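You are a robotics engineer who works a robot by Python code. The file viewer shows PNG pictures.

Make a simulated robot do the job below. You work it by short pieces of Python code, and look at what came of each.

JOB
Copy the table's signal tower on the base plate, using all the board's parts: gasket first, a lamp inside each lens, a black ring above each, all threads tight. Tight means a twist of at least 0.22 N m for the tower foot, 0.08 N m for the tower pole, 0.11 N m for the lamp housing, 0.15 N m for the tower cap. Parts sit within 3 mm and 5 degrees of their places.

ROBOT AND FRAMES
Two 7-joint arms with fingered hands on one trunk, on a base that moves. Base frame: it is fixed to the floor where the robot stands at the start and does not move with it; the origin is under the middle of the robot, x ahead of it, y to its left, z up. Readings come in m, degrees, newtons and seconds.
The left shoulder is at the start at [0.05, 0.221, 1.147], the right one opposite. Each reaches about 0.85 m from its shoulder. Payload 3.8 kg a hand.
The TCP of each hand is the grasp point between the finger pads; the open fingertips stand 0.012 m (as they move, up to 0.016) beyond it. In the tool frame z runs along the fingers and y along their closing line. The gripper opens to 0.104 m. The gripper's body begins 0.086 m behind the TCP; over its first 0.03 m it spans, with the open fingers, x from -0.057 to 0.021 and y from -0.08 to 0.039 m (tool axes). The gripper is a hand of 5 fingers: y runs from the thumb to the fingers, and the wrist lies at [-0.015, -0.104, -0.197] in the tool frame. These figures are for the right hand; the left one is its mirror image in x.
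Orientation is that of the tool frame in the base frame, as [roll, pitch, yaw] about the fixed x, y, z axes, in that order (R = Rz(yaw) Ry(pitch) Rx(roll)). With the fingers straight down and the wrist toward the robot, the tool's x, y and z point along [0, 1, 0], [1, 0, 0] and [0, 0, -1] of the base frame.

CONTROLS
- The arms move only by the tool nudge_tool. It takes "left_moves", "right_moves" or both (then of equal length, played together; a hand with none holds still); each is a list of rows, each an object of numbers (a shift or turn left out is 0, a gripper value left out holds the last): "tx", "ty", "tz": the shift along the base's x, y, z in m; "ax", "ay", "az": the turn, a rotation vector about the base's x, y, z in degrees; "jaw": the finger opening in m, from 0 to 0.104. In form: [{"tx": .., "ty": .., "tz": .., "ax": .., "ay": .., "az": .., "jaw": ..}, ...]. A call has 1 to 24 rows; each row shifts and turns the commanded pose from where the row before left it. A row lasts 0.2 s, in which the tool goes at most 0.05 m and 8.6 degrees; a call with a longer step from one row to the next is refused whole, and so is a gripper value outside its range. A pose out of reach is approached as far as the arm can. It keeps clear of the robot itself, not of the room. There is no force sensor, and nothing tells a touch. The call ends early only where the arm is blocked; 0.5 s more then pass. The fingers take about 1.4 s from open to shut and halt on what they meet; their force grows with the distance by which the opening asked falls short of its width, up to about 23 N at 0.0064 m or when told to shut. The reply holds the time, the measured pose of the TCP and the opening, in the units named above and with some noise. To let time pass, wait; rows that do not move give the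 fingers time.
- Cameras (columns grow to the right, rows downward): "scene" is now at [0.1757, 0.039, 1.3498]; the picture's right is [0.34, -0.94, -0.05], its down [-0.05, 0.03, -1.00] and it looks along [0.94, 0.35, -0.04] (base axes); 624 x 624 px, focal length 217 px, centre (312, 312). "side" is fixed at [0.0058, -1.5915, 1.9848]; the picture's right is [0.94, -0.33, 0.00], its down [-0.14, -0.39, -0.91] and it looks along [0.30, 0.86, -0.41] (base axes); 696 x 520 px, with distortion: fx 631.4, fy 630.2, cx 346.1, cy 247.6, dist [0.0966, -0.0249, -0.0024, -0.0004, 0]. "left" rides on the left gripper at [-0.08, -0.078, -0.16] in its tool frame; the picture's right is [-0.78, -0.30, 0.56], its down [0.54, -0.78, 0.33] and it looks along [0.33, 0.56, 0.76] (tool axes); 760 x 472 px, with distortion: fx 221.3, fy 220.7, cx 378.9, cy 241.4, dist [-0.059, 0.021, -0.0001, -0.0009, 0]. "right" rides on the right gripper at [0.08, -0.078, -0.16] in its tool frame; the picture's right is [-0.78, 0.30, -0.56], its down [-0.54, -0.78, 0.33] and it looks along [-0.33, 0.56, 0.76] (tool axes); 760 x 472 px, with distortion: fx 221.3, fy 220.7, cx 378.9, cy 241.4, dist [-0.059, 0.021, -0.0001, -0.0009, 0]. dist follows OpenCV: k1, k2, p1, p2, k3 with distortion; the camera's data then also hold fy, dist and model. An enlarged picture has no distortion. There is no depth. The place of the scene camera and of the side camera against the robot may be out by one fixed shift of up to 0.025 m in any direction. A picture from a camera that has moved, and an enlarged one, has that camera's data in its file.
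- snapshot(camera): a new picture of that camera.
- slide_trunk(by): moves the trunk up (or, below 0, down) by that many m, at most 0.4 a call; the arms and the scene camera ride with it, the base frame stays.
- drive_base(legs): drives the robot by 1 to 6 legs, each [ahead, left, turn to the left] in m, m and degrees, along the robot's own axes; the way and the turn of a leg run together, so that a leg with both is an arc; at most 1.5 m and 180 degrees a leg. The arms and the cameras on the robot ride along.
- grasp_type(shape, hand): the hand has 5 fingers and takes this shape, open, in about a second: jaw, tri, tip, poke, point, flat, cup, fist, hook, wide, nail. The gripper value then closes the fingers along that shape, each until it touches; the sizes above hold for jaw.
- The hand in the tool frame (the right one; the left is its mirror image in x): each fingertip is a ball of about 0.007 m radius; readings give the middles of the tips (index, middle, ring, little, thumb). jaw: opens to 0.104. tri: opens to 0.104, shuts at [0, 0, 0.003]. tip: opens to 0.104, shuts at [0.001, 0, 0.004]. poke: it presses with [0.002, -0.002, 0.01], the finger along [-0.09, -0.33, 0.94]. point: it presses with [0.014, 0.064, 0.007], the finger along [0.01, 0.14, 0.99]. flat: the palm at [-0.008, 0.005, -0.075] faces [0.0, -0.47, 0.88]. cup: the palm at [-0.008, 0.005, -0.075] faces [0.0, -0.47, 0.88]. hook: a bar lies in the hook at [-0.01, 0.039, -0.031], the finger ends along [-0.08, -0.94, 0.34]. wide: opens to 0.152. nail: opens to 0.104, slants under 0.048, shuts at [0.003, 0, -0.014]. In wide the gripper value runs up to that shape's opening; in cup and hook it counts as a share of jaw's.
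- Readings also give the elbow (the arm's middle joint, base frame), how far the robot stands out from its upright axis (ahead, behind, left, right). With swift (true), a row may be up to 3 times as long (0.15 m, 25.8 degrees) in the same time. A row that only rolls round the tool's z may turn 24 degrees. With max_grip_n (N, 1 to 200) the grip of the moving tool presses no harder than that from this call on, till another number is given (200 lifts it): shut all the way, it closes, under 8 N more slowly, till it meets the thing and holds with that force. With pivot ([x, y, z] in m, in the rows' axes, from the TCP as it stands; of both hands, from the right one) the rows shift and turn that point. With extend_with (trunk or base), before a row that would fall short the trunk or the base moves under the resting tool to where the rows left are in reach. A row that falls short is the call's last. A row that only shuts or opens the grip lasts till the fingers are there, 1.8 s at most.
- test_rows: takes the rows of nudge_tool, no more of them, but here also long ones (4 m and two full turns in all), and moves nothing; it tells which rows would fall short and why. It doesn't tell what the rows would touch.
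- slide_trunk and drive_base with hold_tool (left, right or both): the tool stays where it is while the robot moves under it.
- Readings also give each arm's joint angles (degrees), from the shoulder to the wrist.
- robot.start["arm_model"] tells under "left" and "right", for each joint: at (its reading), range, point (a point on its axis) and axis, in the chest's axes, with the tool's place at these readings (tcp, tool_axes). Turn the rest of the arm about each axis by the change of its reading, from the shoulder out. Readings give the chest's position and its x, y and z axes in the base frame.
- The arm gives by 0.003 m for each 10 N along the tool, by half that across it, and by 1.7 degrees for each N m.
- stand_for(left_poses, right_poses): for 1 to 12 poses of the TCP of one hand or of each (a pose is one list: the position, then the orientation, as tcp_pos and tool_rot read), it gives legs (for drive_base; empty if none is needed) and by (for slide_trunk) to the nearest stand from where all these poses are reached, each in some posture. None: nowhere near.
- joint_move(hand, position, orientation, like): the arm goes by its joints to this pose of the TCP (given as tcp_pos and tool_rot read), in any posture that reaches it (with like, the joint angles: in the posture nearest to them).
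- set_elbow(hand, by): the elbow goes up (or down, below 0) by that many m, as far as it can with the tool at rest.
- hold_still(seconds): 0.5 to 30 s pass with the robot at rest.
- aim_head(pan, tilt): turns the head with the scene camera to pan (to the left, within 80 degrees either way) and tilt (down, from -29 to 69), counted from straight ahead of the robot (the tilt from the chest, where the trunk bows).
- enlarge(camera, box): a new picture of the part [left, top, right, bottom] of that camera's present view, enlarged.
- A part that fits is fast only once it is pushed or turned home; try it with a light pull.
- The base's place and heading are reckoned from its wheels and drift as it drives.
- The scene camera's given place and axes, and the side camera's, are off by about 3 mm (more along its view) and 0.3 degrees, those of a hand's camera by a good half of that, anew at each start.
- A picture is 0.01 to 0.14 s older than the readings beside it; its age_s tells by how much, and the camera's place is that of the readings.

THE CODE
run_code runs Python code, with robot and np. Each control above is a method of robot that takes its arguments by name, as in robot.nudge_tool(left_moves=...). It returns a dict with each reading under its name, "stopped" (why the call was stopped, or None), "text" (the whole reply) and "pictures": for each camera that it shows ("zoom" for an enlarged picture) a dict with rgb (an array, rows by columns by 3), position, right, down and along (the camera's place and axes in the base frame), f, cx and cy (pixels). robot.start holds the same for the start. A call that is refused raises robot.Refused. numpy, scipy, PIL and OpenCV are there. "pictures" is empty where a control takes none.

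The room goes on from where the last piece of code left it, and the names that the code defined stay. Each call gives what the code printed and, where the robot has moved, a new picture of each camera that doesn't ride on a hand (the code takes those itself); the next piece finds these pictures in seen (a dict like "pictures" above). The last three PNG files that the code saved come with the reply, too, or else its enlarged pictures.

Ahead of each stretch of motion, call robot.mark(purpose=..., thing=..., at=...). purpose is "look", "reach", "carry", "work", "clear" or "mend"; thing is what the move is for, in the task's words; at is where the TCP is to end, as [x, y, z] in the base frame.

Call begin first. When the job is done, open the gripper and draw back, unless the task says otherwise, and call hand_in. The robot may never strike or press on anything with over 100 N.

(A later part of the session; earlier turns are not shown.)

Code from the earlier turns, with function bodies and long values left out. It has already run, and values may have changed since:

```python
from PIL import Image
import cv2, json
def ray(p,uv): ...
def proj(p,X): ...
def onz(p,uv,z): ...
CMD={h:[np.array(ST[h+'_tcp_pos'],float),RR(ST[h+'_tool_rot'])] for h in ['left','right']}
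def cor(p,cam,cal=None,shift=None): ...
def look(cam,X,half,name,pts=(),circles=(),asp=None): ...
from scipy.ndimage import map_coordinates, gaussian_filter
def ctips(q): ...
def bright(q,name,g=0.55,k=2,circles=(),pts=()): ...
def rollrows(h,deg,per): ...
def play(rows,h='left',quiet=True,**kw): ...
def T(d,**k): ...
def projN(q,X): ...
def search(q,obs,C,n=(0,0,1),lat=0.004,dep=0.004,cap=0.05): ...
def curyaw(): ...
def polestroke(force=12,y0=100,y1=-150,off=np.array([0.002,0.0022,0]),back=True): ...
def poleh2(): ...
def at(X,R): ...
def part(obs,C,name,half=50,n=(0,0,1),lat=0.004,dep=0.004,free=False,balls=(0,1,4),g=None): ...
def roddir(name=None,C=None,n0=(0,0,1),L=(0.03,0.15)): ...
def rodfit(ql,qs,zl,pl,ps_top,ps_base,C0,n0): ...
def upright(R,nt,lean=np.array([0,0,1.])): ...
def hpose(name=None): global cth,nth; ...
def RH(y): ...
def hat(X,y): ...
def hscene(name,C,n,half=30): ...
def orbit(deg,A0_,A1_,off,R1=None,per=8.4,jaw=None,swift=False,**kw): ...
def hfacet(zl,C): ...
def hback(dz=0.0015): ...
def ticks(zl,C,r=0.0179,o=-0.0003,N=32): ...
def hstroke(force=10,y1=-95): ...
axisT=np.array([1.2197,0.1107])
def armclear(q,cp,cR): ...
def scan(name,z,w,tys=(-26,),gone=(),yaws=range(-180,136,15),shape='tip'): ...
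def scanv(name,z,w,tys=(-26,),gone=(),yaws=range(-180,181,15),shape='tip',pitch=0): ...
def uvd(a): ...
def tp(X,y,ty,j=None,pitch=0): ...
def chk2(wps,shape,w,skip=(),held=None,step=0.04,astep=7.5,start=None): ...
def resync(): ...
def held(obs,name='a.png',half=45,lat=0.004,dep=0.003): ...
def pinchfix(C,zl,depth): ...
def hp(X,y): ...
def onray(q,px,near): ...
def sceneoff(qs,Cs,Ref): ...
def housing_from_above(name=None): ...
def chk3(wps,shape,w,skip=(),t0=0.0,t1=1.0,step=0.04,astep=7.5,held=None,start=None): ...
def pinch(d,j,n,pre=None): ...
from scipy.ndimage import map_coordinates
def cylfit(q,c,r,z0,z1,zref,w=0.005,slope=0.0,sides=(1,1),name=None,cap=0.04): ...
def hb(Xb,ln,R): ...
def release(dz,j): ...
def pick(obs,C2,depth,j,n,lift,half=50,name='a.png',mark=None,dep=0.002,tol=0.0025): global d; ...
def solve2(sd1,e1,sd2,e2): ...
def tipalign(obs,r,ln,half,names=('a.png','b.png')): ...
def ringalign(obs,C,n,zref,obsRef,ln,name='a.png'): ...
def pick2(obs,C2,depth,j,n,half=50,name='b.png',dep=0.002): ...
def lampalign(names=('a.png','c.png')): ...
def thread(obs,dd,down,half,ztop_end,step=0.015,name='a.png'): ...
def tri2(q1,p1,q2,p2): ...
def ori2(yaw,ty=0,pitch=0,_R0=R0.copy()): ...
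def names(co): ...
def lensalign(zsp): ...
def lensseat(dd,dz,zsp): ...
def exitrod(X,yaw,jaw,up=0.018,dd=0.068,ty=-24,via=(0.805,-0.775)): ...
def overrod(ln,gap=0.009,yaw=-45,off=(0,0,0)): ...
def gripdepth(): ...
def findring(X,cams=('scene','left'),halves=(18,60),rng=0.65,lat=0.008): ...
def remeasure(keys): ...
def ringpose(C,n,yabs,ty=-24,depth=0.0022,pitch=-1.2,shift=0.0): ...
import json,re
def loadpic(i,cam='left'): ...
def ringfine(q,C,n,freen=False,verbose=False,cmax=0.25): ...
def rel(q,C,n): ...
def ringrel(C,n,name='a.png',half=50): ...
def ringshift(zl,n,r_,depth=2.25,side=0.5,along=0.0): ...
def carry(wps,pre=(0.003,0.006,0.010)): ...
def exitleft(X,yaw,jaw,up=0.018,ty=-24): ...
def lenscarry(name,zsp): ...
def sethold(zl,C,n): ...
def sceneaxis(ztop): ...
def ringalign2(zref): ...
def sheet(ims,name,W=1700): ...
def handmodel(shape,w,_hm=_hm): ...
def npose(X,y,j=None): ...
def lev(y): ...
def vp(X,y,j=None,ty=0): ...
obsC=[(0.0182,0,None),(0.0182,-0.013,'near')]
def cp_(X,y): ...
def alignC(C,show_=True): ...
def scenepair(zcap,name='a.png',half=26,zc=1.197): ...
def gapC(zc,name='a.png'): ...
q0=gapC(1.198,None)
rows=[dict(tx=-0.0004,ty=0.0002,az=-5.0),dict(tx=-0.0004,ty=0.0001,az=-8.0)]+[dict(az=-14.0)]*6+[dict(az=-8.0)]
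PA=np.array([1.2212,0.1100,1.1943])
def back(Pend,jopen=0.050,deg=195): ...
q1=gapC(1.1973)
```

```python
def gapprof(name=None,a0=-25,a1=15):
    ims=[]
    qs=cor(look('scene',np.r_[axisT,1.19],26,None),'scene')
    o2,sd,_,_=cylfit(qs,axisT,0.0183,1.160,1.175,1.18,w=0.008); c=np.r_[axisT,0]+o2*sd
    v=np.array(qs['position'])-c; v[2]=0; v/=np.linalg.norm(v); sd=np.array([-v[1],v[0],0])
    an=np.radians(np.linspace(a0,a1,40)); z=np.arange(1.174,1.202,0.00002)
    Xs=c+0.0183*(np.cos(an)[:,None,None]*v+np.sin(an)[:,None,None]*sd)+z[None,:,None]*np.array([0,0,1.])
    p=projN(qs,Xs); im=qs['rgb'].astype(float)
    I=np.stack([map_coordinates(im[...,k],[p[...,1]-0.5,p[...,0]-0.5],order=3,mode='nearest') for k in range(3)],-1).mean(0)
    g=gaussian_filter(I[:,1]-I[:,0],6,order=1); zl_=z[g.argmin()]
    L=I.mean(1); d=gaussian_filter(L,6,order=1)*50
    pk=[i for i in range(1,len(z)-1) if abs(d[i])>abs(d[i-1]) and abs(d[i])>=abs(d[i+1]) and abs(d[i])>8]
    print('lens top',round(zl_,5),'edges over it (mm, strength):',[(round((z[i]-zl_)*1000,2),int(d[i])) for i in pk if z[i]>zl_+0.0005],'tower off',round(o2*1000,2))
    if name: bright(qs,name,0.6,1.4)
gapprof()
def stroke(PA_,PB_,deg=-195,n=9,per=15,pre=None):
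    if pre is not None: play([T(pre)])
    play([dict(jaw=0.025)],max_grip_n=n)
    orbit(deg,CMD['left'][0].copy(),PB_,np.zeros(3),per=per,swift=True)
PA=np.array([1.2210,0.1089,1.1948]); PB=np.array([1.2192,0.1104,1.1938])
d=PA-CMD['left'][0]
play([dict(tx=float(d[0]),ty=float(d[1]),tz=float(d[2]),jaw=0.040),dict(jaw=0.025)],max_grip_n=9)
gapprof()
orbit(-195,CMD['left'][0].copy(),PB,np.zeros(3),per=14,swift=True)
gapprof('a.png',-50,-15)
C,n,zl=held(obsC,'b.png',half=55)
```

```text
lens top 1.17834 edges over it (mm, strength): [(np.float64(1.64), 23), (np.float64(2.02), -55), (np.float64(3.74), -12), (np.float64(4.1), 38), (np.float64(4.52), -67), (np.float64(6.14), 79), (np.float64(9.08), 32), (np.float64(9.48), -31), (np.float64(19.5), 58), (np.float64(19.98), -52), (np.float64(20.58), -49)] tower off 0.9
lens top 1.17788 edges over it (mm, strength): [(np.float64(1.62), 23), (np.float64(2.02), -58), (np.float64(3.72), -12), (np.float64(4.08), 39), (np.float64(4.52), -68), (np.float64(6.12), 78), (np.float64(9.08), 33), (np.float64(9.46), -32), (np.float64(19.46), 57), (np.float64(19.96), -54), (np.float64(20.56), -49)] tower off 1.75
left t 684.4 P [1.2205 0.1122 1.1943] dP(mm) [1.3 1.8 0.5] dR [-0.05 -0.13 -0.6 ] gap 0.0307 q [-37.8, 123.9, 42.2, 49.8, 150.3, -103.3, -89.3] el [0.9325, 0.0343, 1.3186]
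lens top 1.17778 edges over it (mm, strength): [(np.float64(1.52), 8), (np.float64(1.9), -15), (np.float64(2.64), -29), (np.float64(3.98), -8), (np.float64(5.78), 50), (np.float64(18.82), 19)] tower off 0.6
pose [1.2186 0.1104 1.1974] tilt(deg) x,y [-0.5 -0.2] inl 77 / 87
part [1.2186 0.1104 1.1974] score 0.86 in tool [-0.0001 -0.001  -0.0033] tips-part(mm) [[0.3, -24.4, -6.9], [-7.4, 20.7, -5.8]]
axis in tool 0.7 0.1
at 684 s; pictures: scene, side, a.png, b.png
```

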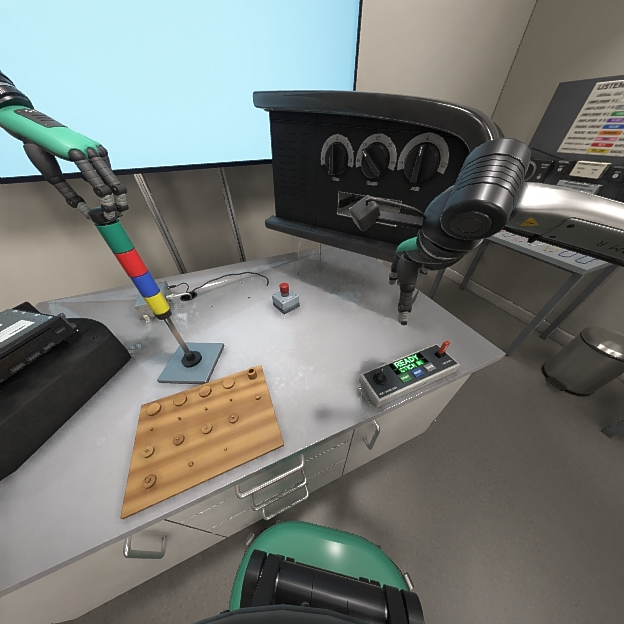

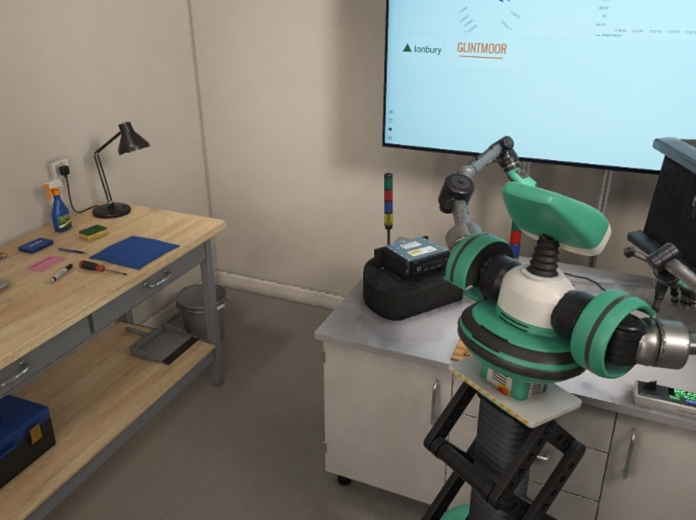

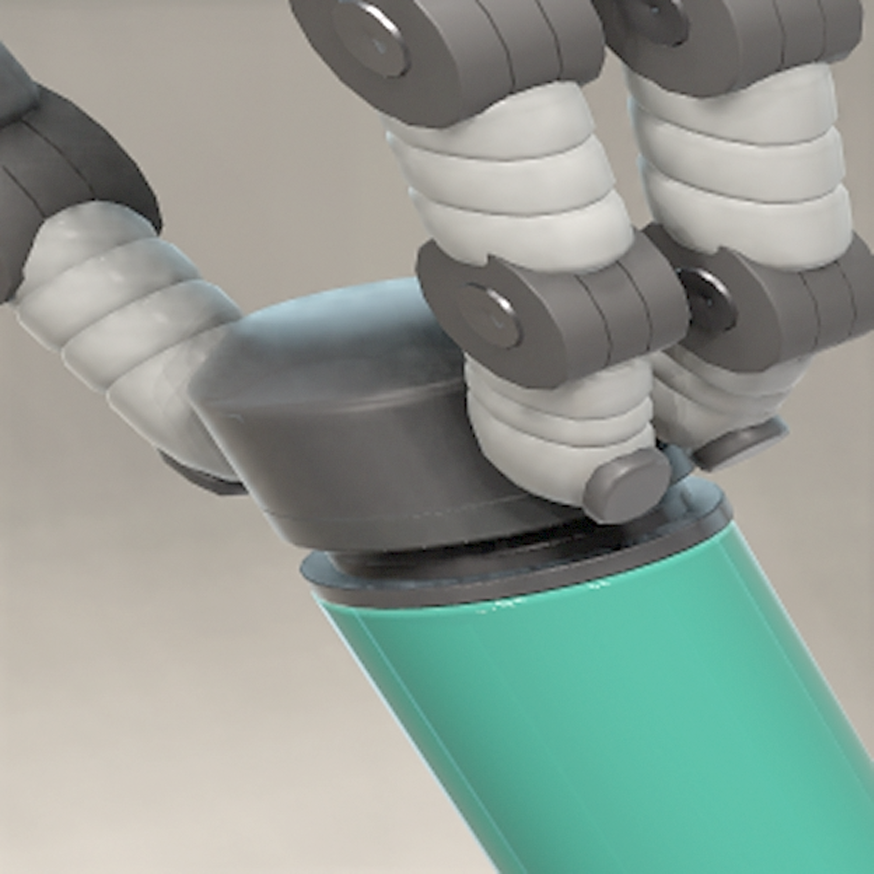

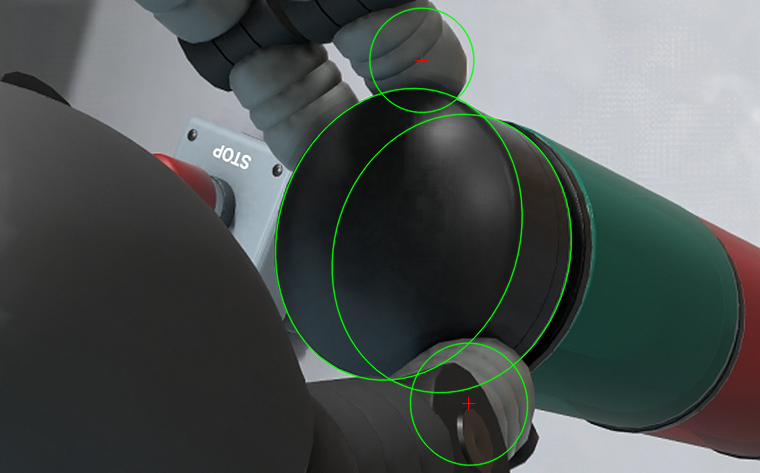

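```python
def gapprof(name=None,a0=-45,a1=-10,verbose=True):
    qs=cor(look('scene',np.r_[axisT,1.19],26,None),'scene')
    o2,sd,_,_=cylfit(qs,axisT,0.0183,1.160,1.175,1.18,w=0.008); c=np.r_[axisT,0]+o2*sd
    v=np.array(qs['position'])-c; v[2]=0; v/=np.linalg.norm(v); sd=np.array([-v[1],v[0],0])
    an=np.radians(np.linspace(a0,a1,40)); z=np.arange(1.174,1.202,0.00002)
    Xs=c+0.0183*(np.cos(an)[:,None,None]*v+np.sin(an)[:,None,None]*sd)+z[None,:,None]*np.array([0,0,1.])
    p=projN(qs,Xs); im=qs['rgb'].astype(float)
    I=np.stack([map_coordinates(im[...,k],[p[...,1]-0.5,p[...,0]-0.5],order=3,mode='nearest') for k in range(3)],-1).mean(0)
    g=gaussian_filter(I[:,1]-I[:,0],6,order=1); zl_=z[g.argmin()]
    L=I.mean(1); d=gaussian_filter(L,6,order=1)*50
    pk=[i for i in range(1,len(z)-1) if abs(d[i])>abs(d[i-1]) and abs(d[i])>=abs(d[i+1]) and abs(d[i])>8]
    E=[(round(float(z[i]-zl_)*1000,2),int(d[i])) for i in pk if z[i]>zl_+0.0005]
    if verbose: print('lens top',round(zl_,5),'tower off',round(o2*1000,2),'edges',E)
    if name: bright(qs,name,0.6,1.4)
    return zl_,o2,E
def footpos():
    qs=cor(look('scene',np.r_[axisT,0.79],45,None),'scene')
    o2,sd,_,_=cylfit(qs,axisT,0.007,0.83,0.87,0.85,w=0.008); return qs,o2
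gapprof()
play([dict(jaw=0.050)])
gapprof()
qF,oF=footpos(); print('pole off',oF*1000)
PA=np.array([1.2208,0.1098,1.1945])
orbit(195,CMD['left'][0].copy(),PA,np.zeros(3),per=20,swift=True)
gapprof('a.png'); gapprof(None,-25,15)
C,n,zl=held(obsC,'b.png',half=55)
```

```text
lens top 1.1778 tower off 0.6 edges [(1.5, 9), (1.88, -21), (2.62, -28), (3.96, -14), (4.58, -9), (5.78, 63), (18.8, 25), (19.58, 8), (20.5, -8)]
lens top 1.17756 tower off 0.25 edges [(1.5, 10), (1.86, -13), (2.62, -36), (3.94, -10), (4.5, -14), (5.82, 66), (8.62, 8), (18.84, 28), (19.62, 11)]
pole off 0.1499999999999505
left t 688.7 P [1.222  0.1112 1.1941] dP(mm) [ 1.2  1.4 -0.4] dR [-0.04 -0.28 -0.4 ] gap 0.0496 q [-23.5, 142.5, 22.9, 77.9, 105.5, -104.7, 119.7] el [0.9446, -0.0325, 1.3976]
lens top 1.1776 tower off -0.0 edges [(1.94, -39), (2.84, -10), (3.86, -9), (4.52, -13), (5.82, 62), (18.78, 19), (19.28, -22), (24.14, 8)]
lens top 1.17758 tower off -0.0 edges [(1.62, 24), (2.0, -55), (3.72, -11), (4.08, 30), (4.52, -67), (5.84, 80), (8.76, 28), (9.14, -26), (19.08, 48), (19.58, -42), (20.2, -44), (24.2, 8)]
pose [1.2207 0.1136 1.1978] tilt(deg) x,y [0.2 0.2] inl 95 / 106
part [1.2207 0.1136 1.1978] score 0.98 in tool [ 0.0011  0.0003 -0.0027] tips-part(mm) [[-10.6, 31.4, -6.3], [21.3, -26.2, -5.6]]
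axis in tool 0.7 -0.1
at 689 s; pictures: scene, side, a.png, b.png
```

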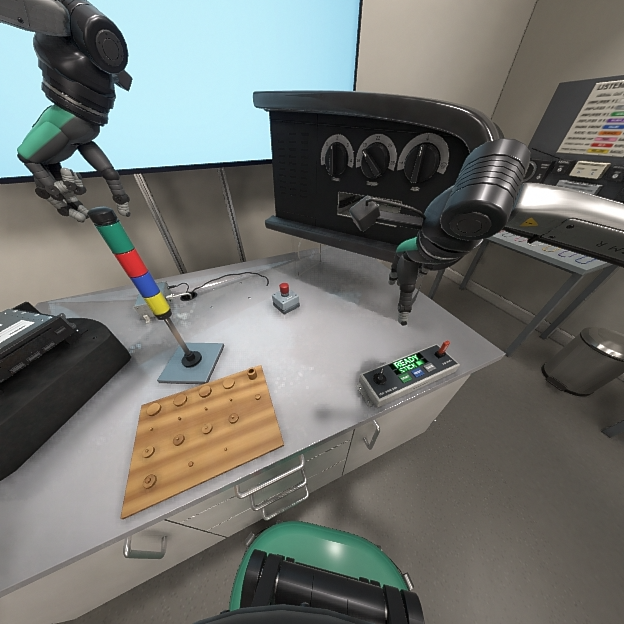

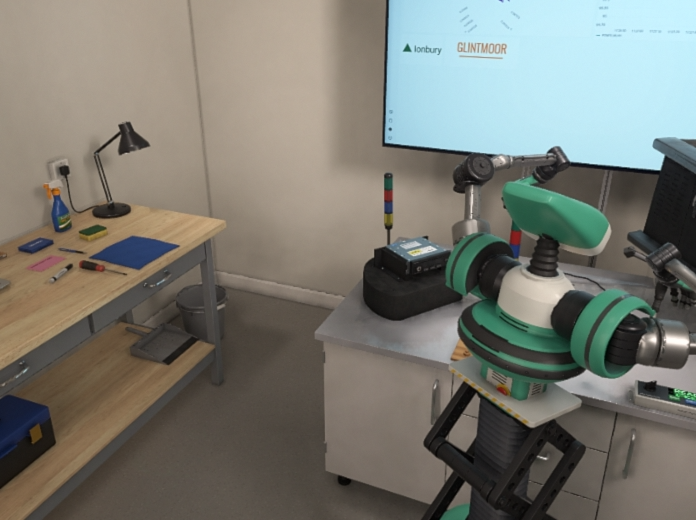

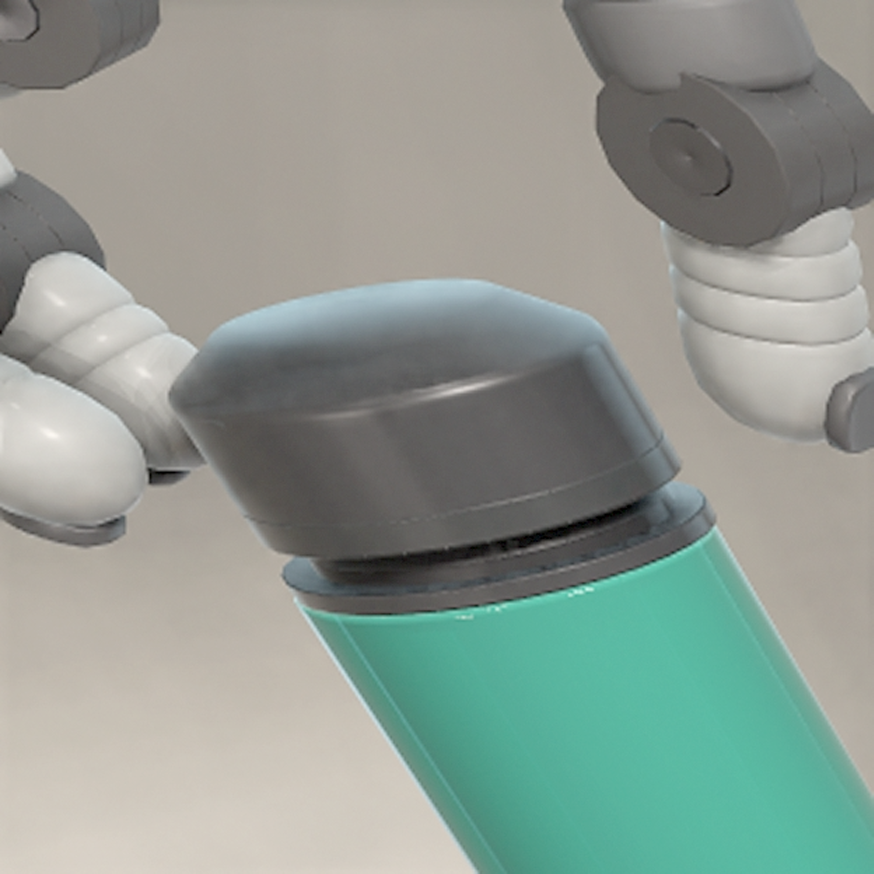

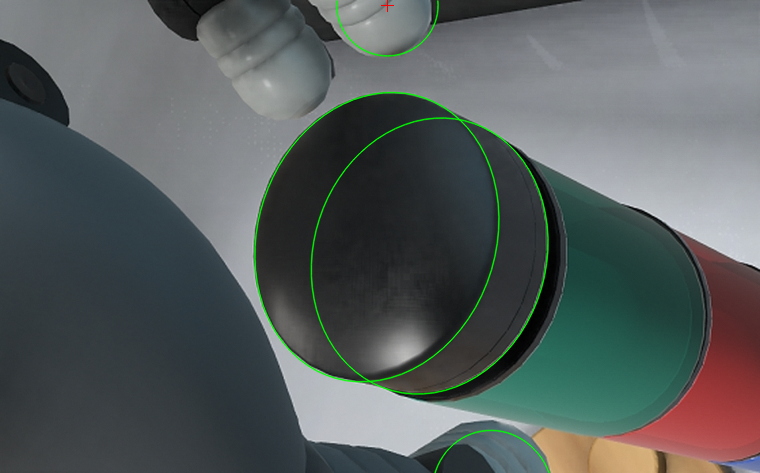

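```python
for nm,q in (('q0',q0),('q1',q1)):
    print(nm,q['position'],q['along'],q['cx'],q['cy'],q['f'])
for i in range(4):
    q=cor(look('scene',np.r_[axisT,1.19],26,None),'scene'); print('now',q['position'],q['along'],q['cx'],q['cy'],q['f'])
    gapprof(None,-25,15)
import os
print(sorted(os.listdir('.'))[-30:])
```

```text
q0 [ 1.0143 -0.3924  1.306 ] [ 0.6815  0.3324 -0.6519] 2808.0 1440.0 2605.4
q1 [ 1.0147 -0.3925  1.3033] [ 0.6804  0.3321 -0.6532] 2820.0 1464.0 2605.4
now [ 1.0149 -0.3924  1.3035] [ 0.6804  0.3321 -0.6532] 2820.0 1464.0 2605.4
lens top 1.17758 tower off -0.0 edges [(1.62, 24), (2.0, -56), (3.72, -11), (4.08, 30), (4.52, -67), (5.84, 81), (8.76, 28), (9.14, -26), (19.08, 49), (19.58, -42), (20.22, -44), (24.18, 8)]
now [ 1.0149 -0.3924  1.3035] [ 0.6804  0.3321 -0.6532] 2820.0 1464.0 2605.4
lens top 1.17758 tower off -0.0 edges [(1.62, 24), (2.0, -55), (3.72, -11), (4.08, 30), (4.52, -67), (5.84, 81), (8.76, 28), (9.14, -26), (19.08, 49), (19.58, -42), (20.2, -44), (24.2, 8)]
now [ 1.0149 -0.3924  1.3035] [ 0.6804  0.3321 -0.6532] 2820.0 1464.0 2605.4
lens top 1.17758 tower off -0.0 edges [(1.62, 24), (2.0, -56), (3.72, -11), (4.08, 30), (4.52, -67), (5.84, 80), (8.76, 28), (9.14, -26), (19.08, 48), (19.58, -42), (20.2, -45), (24.2, 8)]
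now [ 1.0149 -0.3924  1.3035] [ 0.6804  0.3321 -0.6532] 2820.0 1464.0 2605.4
lens top 1.17758 tower off -0.0 edges [(1.62, 23), (2.0, -55), (3.72, -11), (4.08, 30), (4.52, -67), (5.84, 80), (8.74, 28), (9.14, -26), (19.06, 48), (19.58, -42), (20.2, -45), (24.2, 8)]
['.link', '.mark', '.new', '.shown', 'a.png', 'b.png', 'c.png', 'now.json', 'pics', 'printed.txt', 't.png']
at 689 s; pictures: 2390_zoom.png, 2392_zoom.png, 2394_zoom.png
```

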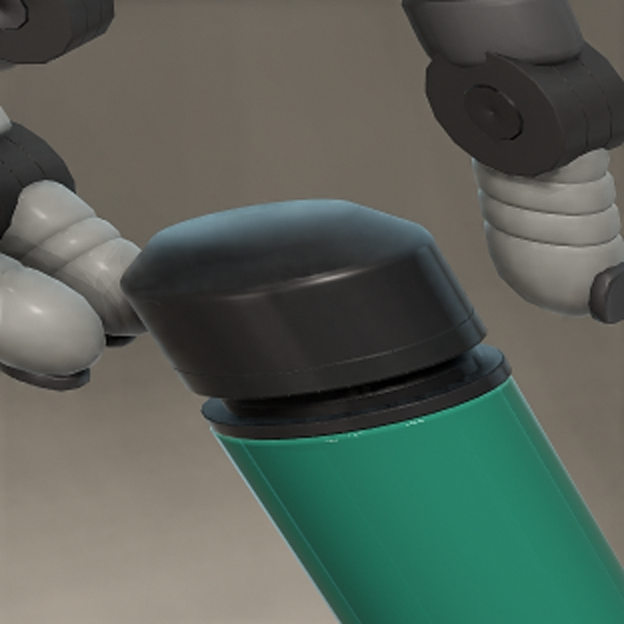

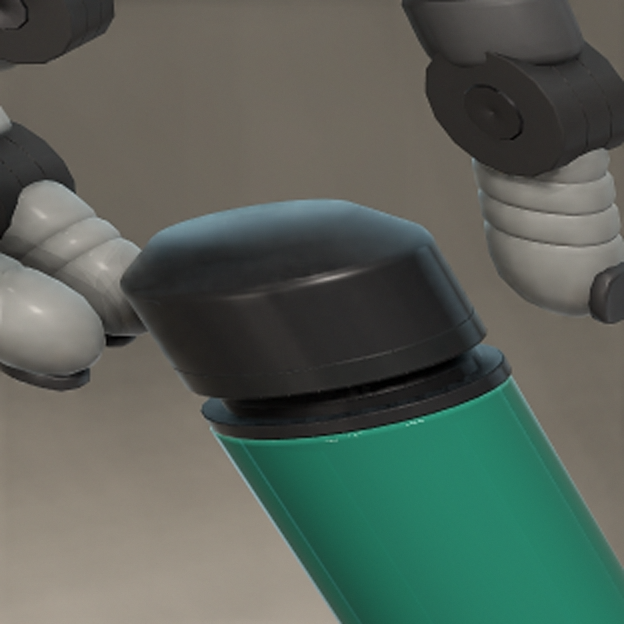

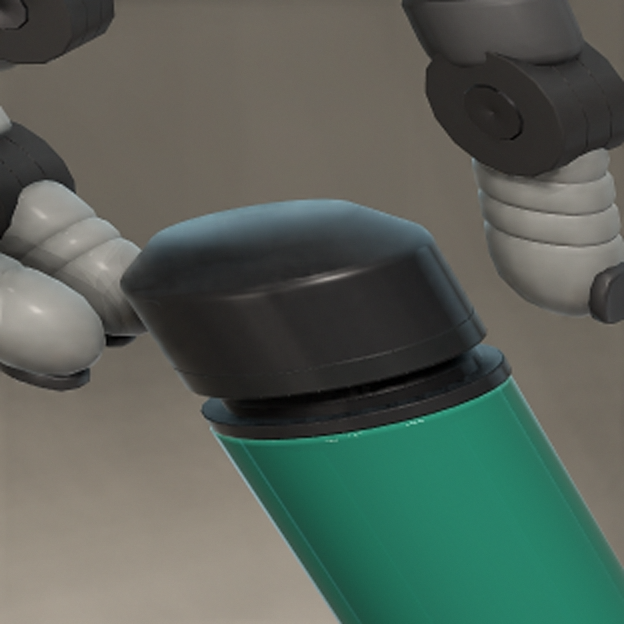

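```python
fs=sorted([f for f in os.listdir('pics') if f.endswith('_scene.png')],key=lambda f:int(f.split('_')[0]))[-45:]
def ld(f):
    p=json.load(open('pics/'+f.replace('.png','.json'))); p['rgb']=np.array(Image.open('pics/'+f).convert('RGB')); return p
ref=ld(fs[-1]); gr=cv2.cvtColor(ref['rgb'],cv2.COLOR_RGB2GRAY); refc=cor(ref,'scene')
def lk(g1,g2,pts,w):
    p2,st,er=cv2.calcOpticalFlowPyrLK(g1,g2,np.float32(pts).reshape(-1,1,2),None,winSize=(w,w),maxLevel=1,criteria=(3,60,0.0005)); return p2[:,0]
m=np.zeros(gr.shape,np.uint8); m[160:560,0:380]=255; cv2.fillPoly(m,[np.array([(0,60),(140,160),(150,250),(215,345),(225,385),(160,390),(90,240),(0,170)])],0)
bg=cv2.goodFeaturesToTrack(gr,200,0.02,6,mask=m)[:,0]
tw=np.array([proj(refc,np.r_[axisT,z]) for z in (1.128,1.077,1.026,0.975,0.79)])
last=None
for f in fs:
    p=ld(f); key=tuple(np.round(p['position'],4))
    if key==last: continue
    last=key
    g=cv2.cvtColor(p['rgb'],cv2.COLOR_RGB2GRAY)
    b2=lk(gr,g,bg,11); H,inl=cv2.findHomography(b2,bg,cv2.RANSAC,0.25)
    t2=lk(gr,g,tw,21); t2=cv2.perspectiveTransform(t2[None].astype(np.float64),H)[0]
    print(f,key,int(inl.sum()),(t2-tw).round(2).tolist())
print('px per mm down at top',(proj(refc,np.r_[axisT,1.127])-tw[0]).round(2))
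```

```text
2228_scene.png (np.float64(1.0123), np.float64(-0.3948), np.float64(1.3288)) 99 [[0.45, -0.21], [-0.31, -0.36], [-0.37, 0.12], [-0.13, 0.06], [0.05, -0.04]]
2242_scene.png (np.float64(1.0123), np.float64(-0.3949), np.float64(1.3286)) 98 [[0.24, -0.37], [-0.42, -0.34], [-0.63, -0.01], [-0.2, 0.08], [0.01, -0.02]]
2257_scene.png (np.float64(1.0122), np.float64(-0.3949), np.float64(1.3286)) 88 [[0.22, -0.34], [-0.49, -0.35], [-0.58, 0.03], [-0.2, 0.11], [0.02, 0.05]]
2268_scene.png (np.float64(1.0124), np.float64(-0.3949), np.float64(1.3297)) 113 [[0.28, -0.19], [-0.39, -0.12], [-0.51, 0.12], [-0.17, 0.12], [0.02, -0.03]]
2288_scene.png (np.float64(1.0121), np.float64(-0.3948), np.float64(1.3298)) 112 [[0.49, -0.2], [-0.22, -0.32], [-0.33, 0.21], [-0.13, 0.11], [-0.01, 0.03]]
2309_scene.png (np.float64(1.0118), np.float64(-0.3951), np.float64(1.3299)) 107 [[0.59, -0.33], [-0.19, -0.35], [-0.37, 0.1], [-0.12, 0.07], [-0.02, 0.04]]
2323_scene.png (np.float64(1.0116), np.float64(-0.3952), np.float64(1.3298)) 114 [[1.07, -0.54], [0.21, -0.45], [-0.21, -0.09], [-0.11, -0.03], [0.02, 0.0]]
2331_scene.png (np.float64(1.0113), np.float64(-0.3949), np.float64(1.3299)) 106 [[1.4, -0.33], [0.68, -0.31], [-0.07, -0.17], [-0.09, -0.08], [0.0, -0.01]]
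2341_scene.png (np.float64(1.0125), np.float64(-0.3948), np.float64(1.3271)) 156 [[0.52, -0.3], [0.05, -0.29], [-0.43, -0.18], [-0.18, 0.01], [0.1, -0.02]]
2351_scene.png (np.float64(1.013), np.float64(-0.3945), np.float64(1.3269)) 155 [[0.72, -0.35], [0.15, -0.29], [-0.29, -0.15], [-0.19, 0.02], [0.03, 0.01]]
2355_scene.png (np.float64(1.0131), np.float64(-0.3948), np.float64(1.327)) 163 [[-0.1, -0.28], [0.05, -0.28], [-0.03, -0.23], [-0.01, -0.07], [0.05, -0.0]]
2365_scene.png (np.float64(1.0129), np.float64(-0.3946), np.float64(1.327)) 156 [[-0.04, 0.07], [0.04, 0.0], [-0.02, -0.08], [-0.06, -0.0], [0.03, 0.03]]
2371_scene.png (np.float64(1.0127), np.float64(-0.3947), np.float64(1.3273)) 200 [[-0.0, 0.0], [0.0, 0.01], [0.0, 0.0], [-0.0, -0.0], [0.01, 0.0]]
px per mm down at top [0.3  0.49]
at 689 s; pictures: none, as the robot has not moved
```

```python
def zoomsfor(fscene):
    i=int(fscene.split('_')[0]); out=[]
    for j in range(i,i+4):
        f='pics/%d_zoom.json'%j
        if os.path.exists(f):
            p=json.load(open(f))
            if abs(p['f']-2605.4)<1: out.append(j); break
    return out
def capabs(qs,full,z0):
    Cc,s=search(qs,[(0.0182,-0.013,'near'),(0.0182,0,'near')],np.r_[axisT,z0],lat=0.003,dep=0)
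    pc=cor(full,'scene'); w=proj(pc,Cc)
    g=cv2.cvtColor(full['rgb'],cv2.COLOR_RGB2GRAY); b2=lk(gr,g,bg,11); H,inl=cv2.findHomography(b2,bg,cv2.RANSAC,0.25)
    # parallax from the camera's own shift is taken out with the readings
    w2=cv2.perspectiveTransform(np.array(w,float).reshape(1,1,2),H)[0,0]
    o,d=ray(refc,w2); v=np.r_[axisT,0]-o; v[2]=0; v/=np.linalg.norm(v); Xw=o+d*((np.r_[axisT,0]-o)@v)/(d@v)
    o,d=ray(pc,w); Xr=o+d*((np.r_[axisT,0]-o)@v)/(d@v)
    return Xw,Xr,round(s,2)
for f in ['2309_scene.png','2323_scene.png','2331_scene.png','2341_scene.png','2351_scene.png','2355_scene.png','2365_scene.png','2371_scene.png']:
    js=zoomsfor(f)
    if js: print(f,js,capabs(loadpic(js[0],'scene'),ld(f),1.1972))
```

```text
2309_scene.png [2310] (array([1.2203, 0.1104, 1.1971]), array([1.2202, 0.1105, 1.1981]), np.float64(0.81))
2323_scene.png [2324] (array([1.221 , 0.1102, 1.197 ]), array([1.2208, 0.1103, 1.1978]), np.float64(0.69))
2331_scene.png [2332] (array([1.2213, 0.11  , 1.1966]), array([1.2209, 0.1102, 1.1974]), np.float64(0.7))
2341_scene.png [2342] (array([1.2199, 0.1106, 1.1972]), array([1.2196, 0.1107, 1.1975]), np.float64(0.86))
2351_scene.png [2352] (array([1.2206, 0.1103, 1.1972]), array([1.2207, 0.1103, 1.1971]), np.float64(0.82))
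2355_scene.png [2356] (array([1.2218, 0.1099, 1.1958]), array([1.222 , 0.1098, 1.1955]), np.float64(0.7))
2365_scene.png [2366] (array([1.2196, 0.1108, 1.1967]), array([1.2198, 0.1107, 1.1964]), np.float64(0.77))
2371_scene.png [2372] (array([1.22  , 0.1106, 1.1965]), array([1.22  , 0.1106, 1.1965]), np.float64(0.85))
at 689 s; pictures: none, as the robot has not moved
```

```python
def report():
    full=robot.snapshot(camera='scene')['pictures']['scene']; g=cv2.cvtColor(full['rgb'],cv2.COLOR_RGB2GRAY)
    b2=lk(gr,g,bg,11); H,inl=cv2.findHomography(b2,bg,cv2.RANSAC,0.25)
    t2=lk(gr,g,tw,21); t2=cv2.perspectiveTransform(t2[None].astype(np.float64),H)[0]
    print('cam',np.round(full['position'],4),'stack px',(t2-tw).round(2).tolist())
    return gapprof(None,-25,15)
def cycle(PA_,PB_,PA2,n=9,pre=None,ret=True):
    rows=[dict(jaw=0.025)] if pre is None else [dict(tx=float(pre[0]),ty=float(pre[1]),tz=float(pre[2]),jaw=0.040),dict(jaw=0.025)]
    play(rows,max_grip_n=n)
    orbit(-195,CMD['left'][0].copy(),PB_,np.zeros(3),per=14,swift=True)
    gapprof()
    if ret:
        play([dict(jaw=0.050)])
        orbit(195,CMD['left'][0].copy(),PA2,np.zeros(3),per=20,swift=True)
        report(); return held(obsC,'b.png',half=55)
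PB=np.array([1.2190,0.1104,1.1935]); PA2=np.array([1.2206,0.1098,1.1939])
C,n,zl=cycle(PA,PB,PA2); gapprof('a.png',verbose=False)
```

```text
left t 693.6 P [1.2192 0.1114 1.1919] dP(mm) [ 0.2  1.  -1.6] dR [-0.02 -0.22 -0.7 ] gap 0.0326 q [-37.5, 123.8, 41.7, 50.2, 150.4, -103.0, -89.5] el [0.9324, 0.0335, 1.3213]
lens top 1.17752 tower off 0.65 edges [(1.5, 9), (1.88, -26), (2.82, -28), (3.68, -9), (4.54, -9), (5.36, 65), (18.36, 22), (24.22, 9)]
left t 698.2 P [1.2223 0.1099 1.1943] dP(mm) [1.7 0.1 0.4] dR [ 0.02 -0.36 -0.5 ] gap 0.0502 q [-23.9, 142.3, 23.5, 78.2, 105.1, -104.9, 120.0] el [0.9476, -0.0288, 1.3964]
cam [ 1.0124 -0.3948  1.3281] stack px [[0.08, 0.41], [-0.22, 0.15], [-0.07, 0.43], [0.15, 0.41], [-0.03, -0.01]]
lens top 1.17714 tower off -0.2 edges [(1.58, 25), (1.98, -61), (3.7, -18), (4.06, 22), (4.44, -61), (5.38, 75), (8.26, 27), (8.64, -23), (18.56, 47), (19.06, -35), (19.74, -41), (24.08, 10), (24.6, 13)]
pose [1.221  0.1131 1.1958] tilt(deg) x,y [0.2 0.2] inl 95 / 104
part [1.221  0.1131 1.1958] score 0.98 in tool [ 0.0005  0.0013 -0.0028] tips-part(mm) [[-11.1, 30.5, -6.0], [20.9, -26.9, -6.1]]
axis in tool 0.6 -0.1
at 698 s; pictures: scene, side, b.png, a.png
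```

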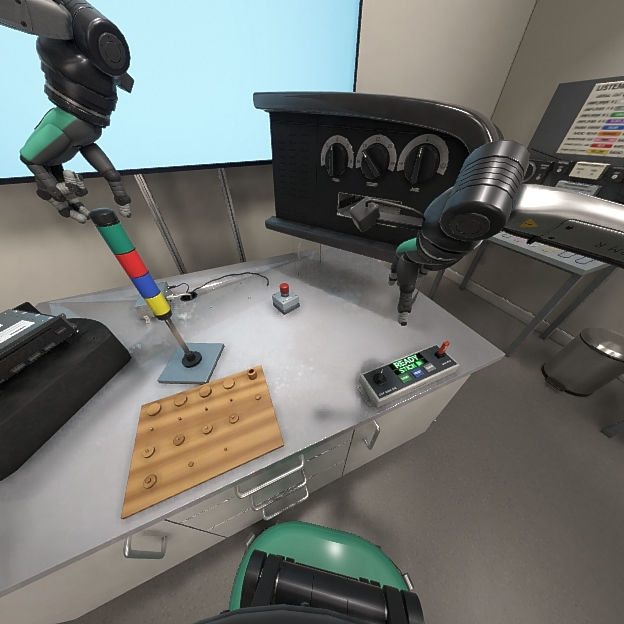

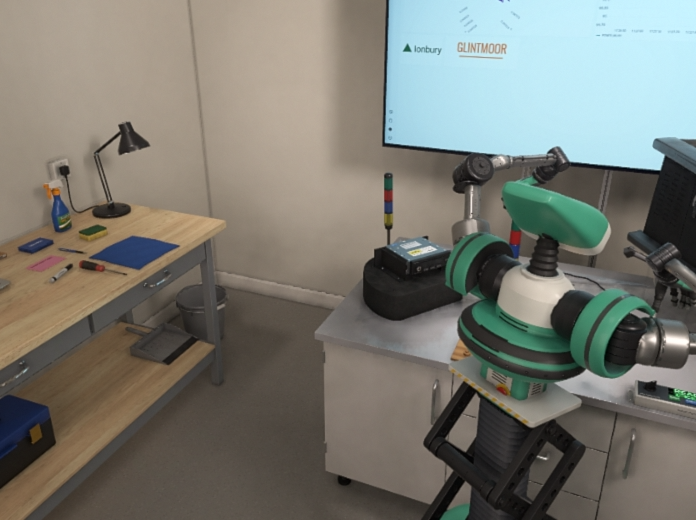

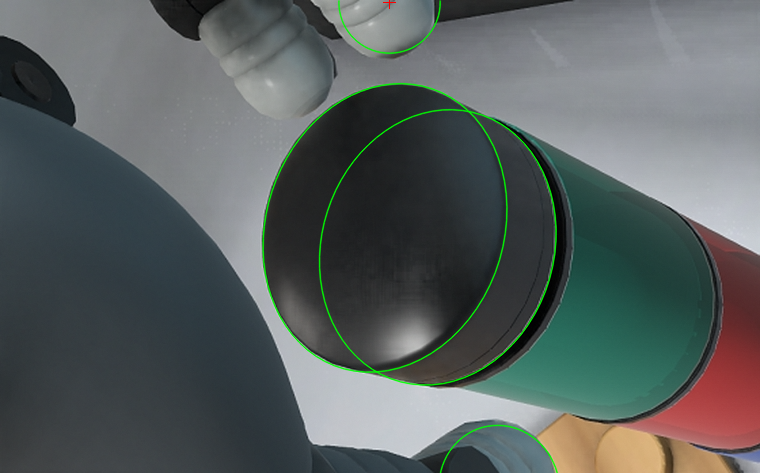

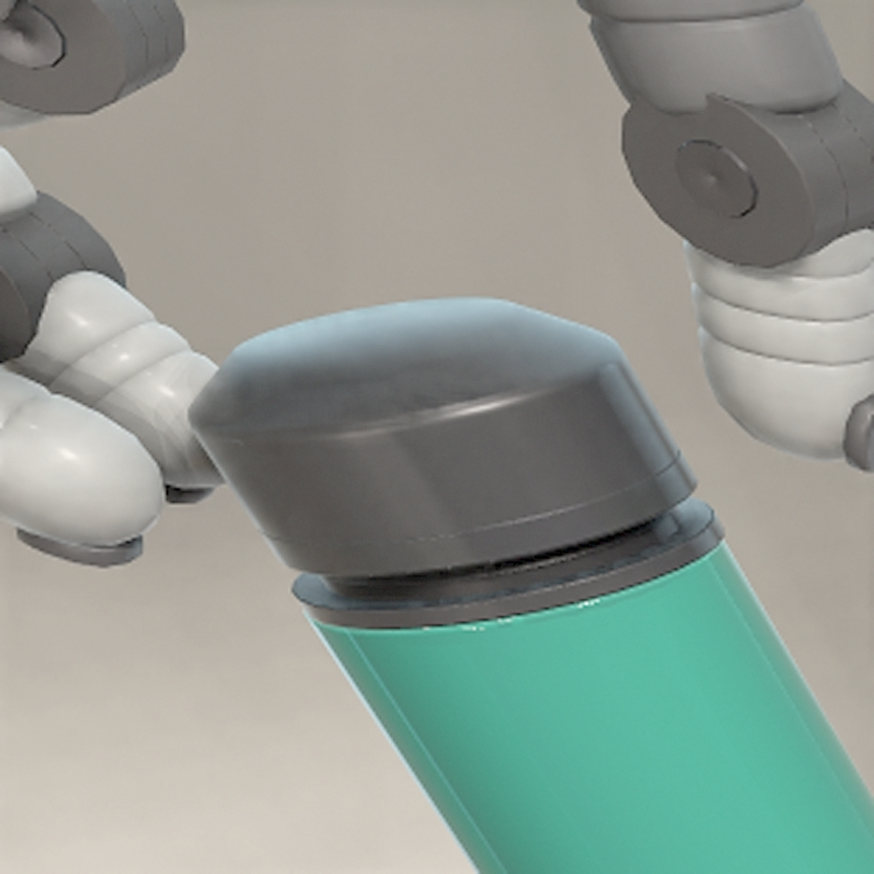

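```python
zH0=cor(look('scene',np.r_[axisT,0.965],26,None),'scene'); bright(zH0,'a.png',0.6,1.4)
zF0=cor(look('scene',np.r_[axisT,0.80],26,None),'scene'); bright(zF0,'b.png',0.6,1.4)
zL0=cor(look('left',np.r_[axisT,0.93],64,None),'left'); bright(zL0,'c.png',0.6,1.4)
```

```text
at 698 s; pictures: a.png, b.png, c.png
```

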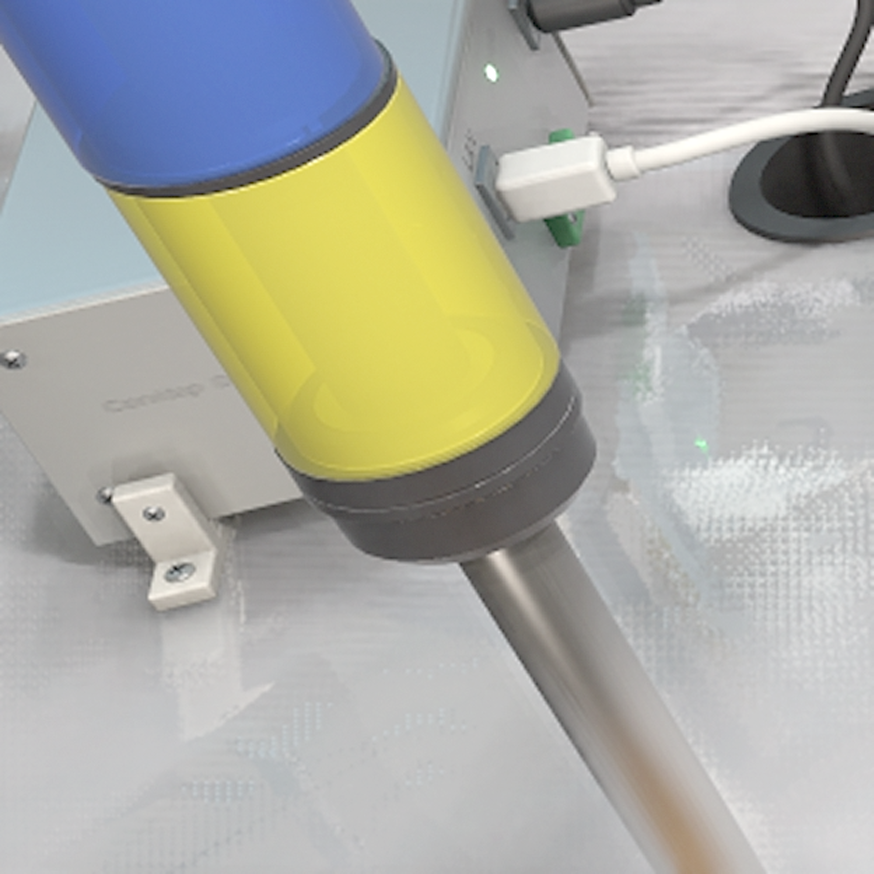

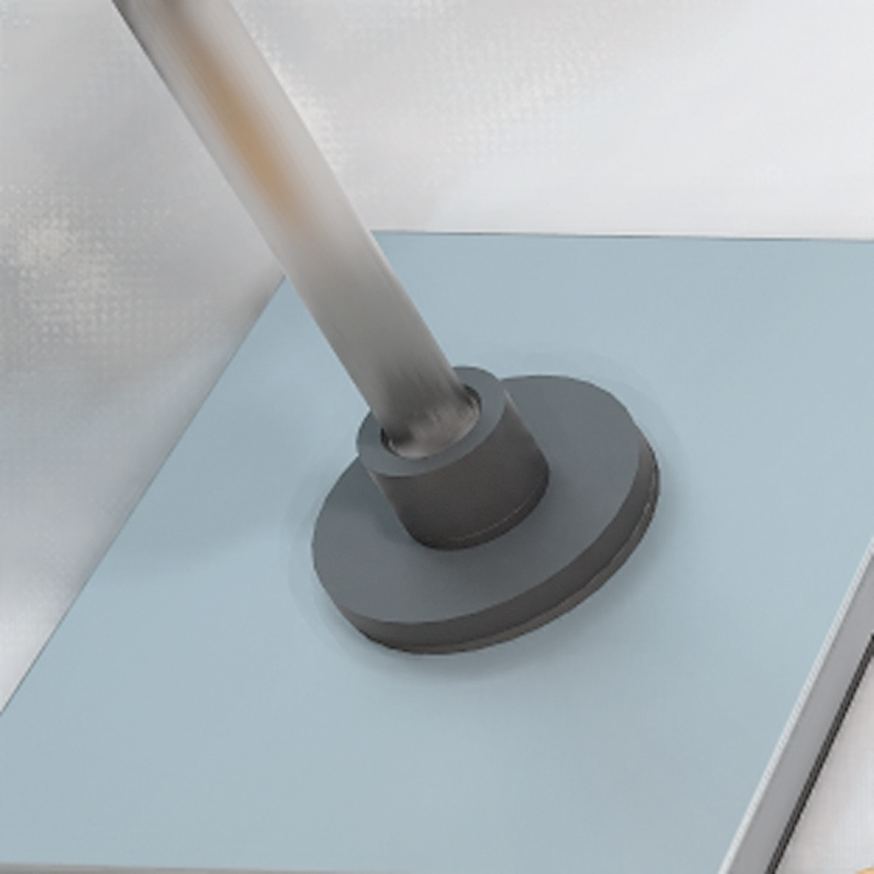

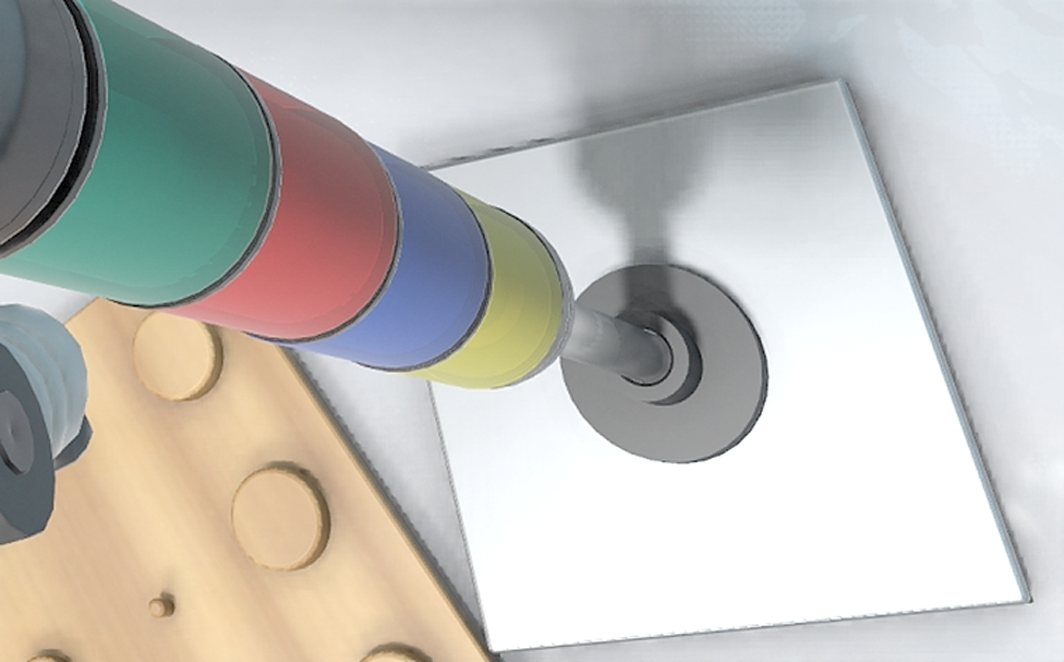

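```python
def track(za,zb,X,w=41):
    """apparent shift (mm along the picture's vertical-line direction and sideways) of the feature at X between two pictures"""
    pa=proj(za,X); pb=proj(zb,X)
    ga=cv2.cvtColor(za['rgb'],cv2.COLOR_RGB2GRAY); gb=cv2.cvtColor(zb['rgb'],cv2.COLOR_RGB2GRAY)
    p2,st,er=cv2.calcOpticalFlowPyrLK(ga,gb,np.float32(pa).reshape(1,1,2),np.float32(pb).reshape(1,1,2).copy(),winSize=(w,w),maxLevel=1,criteria=(3,80,0.0005),flags=cv2.OPTFLOW_USE_INITIAL_FLOW)
    v=X-np.array(za['position']); v[2]=0; v/=np.linalg.norm(v); sd=np.array([v[1],-v[0],0])
    J=np.stack([proj(zb,X+0.001*sd)-pb,proj(zb,X+[0,0,0.001])-pb],1)
    return np.linalg.solve(J,p2[0,0]-pb).round(2)
def lowcheck(zH_,zF_):
    zH=cor(look('scene',np.r_[axisT,0.965],26,None),'scene'); zF=cor(look('scene',np.r_[axisT,0.80],26,None),'scene')
    f=lambda z,u,v,zz:onz(z,(u/1.4,v/1.4),zz)
    print('housing',track(zH0,zH,f(zH0,470,500,0.962),151) if zH_ is zH0 else '', 'bracket',track(zH0,zH,f(zH0,165,545,0.765),61),'usb',track(zH0,zH,f(zH0,560,175,0.785),61))
    print('boss',track(zF0,zF,f(zF0,450,450,0.80),121),'foot',track(zF0,zF,f(zF0,400,620,0.783),101),'cam',np.round(zH['position'],4))
    return zH,zF
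PB=np.array([1.2190,0.1104,1.1927]); PA2=np.array([1.2206,0.1100,1.1931])
C,n,zl=cycle(PA,PB,PA2,pre=None)
zH1,zF1=lowcheck(zH0,zF0); bright(zH1,'a.png',0.6,1.4); bright(zF1,'b.png',0.6,1.4)
```

```text
left t 703.0 P [1.2195 0.1128 1.1938] dP(mm) [0.5 2.4 1.1] dR [-0.26 -0.43 -0.6 ] gap 0.0316 q [-37.8, 123.7, 42.3, 50.0, 150.4, -103.1, -89.5] el [0.9304, 0.0335, 1.3172]
lens top 1.17718 tower off 1.65 edges [(1.5, 9), (1.92, -38), (2.68, -29), (4.76, 60), (17.7, 24), (24.52, 19)]
left t 707.2 P [1.2218 0.1101 1.1921] dP(mm) [ 1.2  0.1 -1. ] dR [-0.14  0.02 -0.4 ] gap 0.05 q [-23.5, 143.0, 22.3, 78.1, 106.0, -104.2, 119.6] el [0.9465, -0.0323, 1.3995]
cam [ 1.0128 -0.3947  1.327 ] stack px [[0.31, 0.21], [-0.23, -0.0], [-0.15, 0.49], [0.11, 0.4], [0.06, -0.03]]
lens top 1.17722 tower off 0.05 edges [(1.6, 26), (2.0, -69), (2.66, -8), (3.7, -16), (4.1, 20), (4.78, 67), (7.62, 29), (8.0, -26), (17.94, 50), (18.46, -44), (19.08, -43), (23.38, 11), (24.52, 19)]
pose [1.2209 0.1136 1.1967] tilt(deg) x,y [0.1 0.1] inl 92 / 104
part [1.2209 0.1136 1.1967] score 0.98 in tool [ 0.0007  0.0007 -0.0039] tips-part(mm) [[-10.8, 29.6, -7.3], [20.6, -27.4, -7.1]]
axis in tool 0.4 0.0
housing [-0.32 -0.04] bracket [-0.27  0.28] usb [-0.3   0.37]
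boss [-0.26  0.16] foot [-0.24  0.15] cam [ 1.015  -0.3924  1.3032]
at 707 s; pictures: scene, side, a.png, b.png
```

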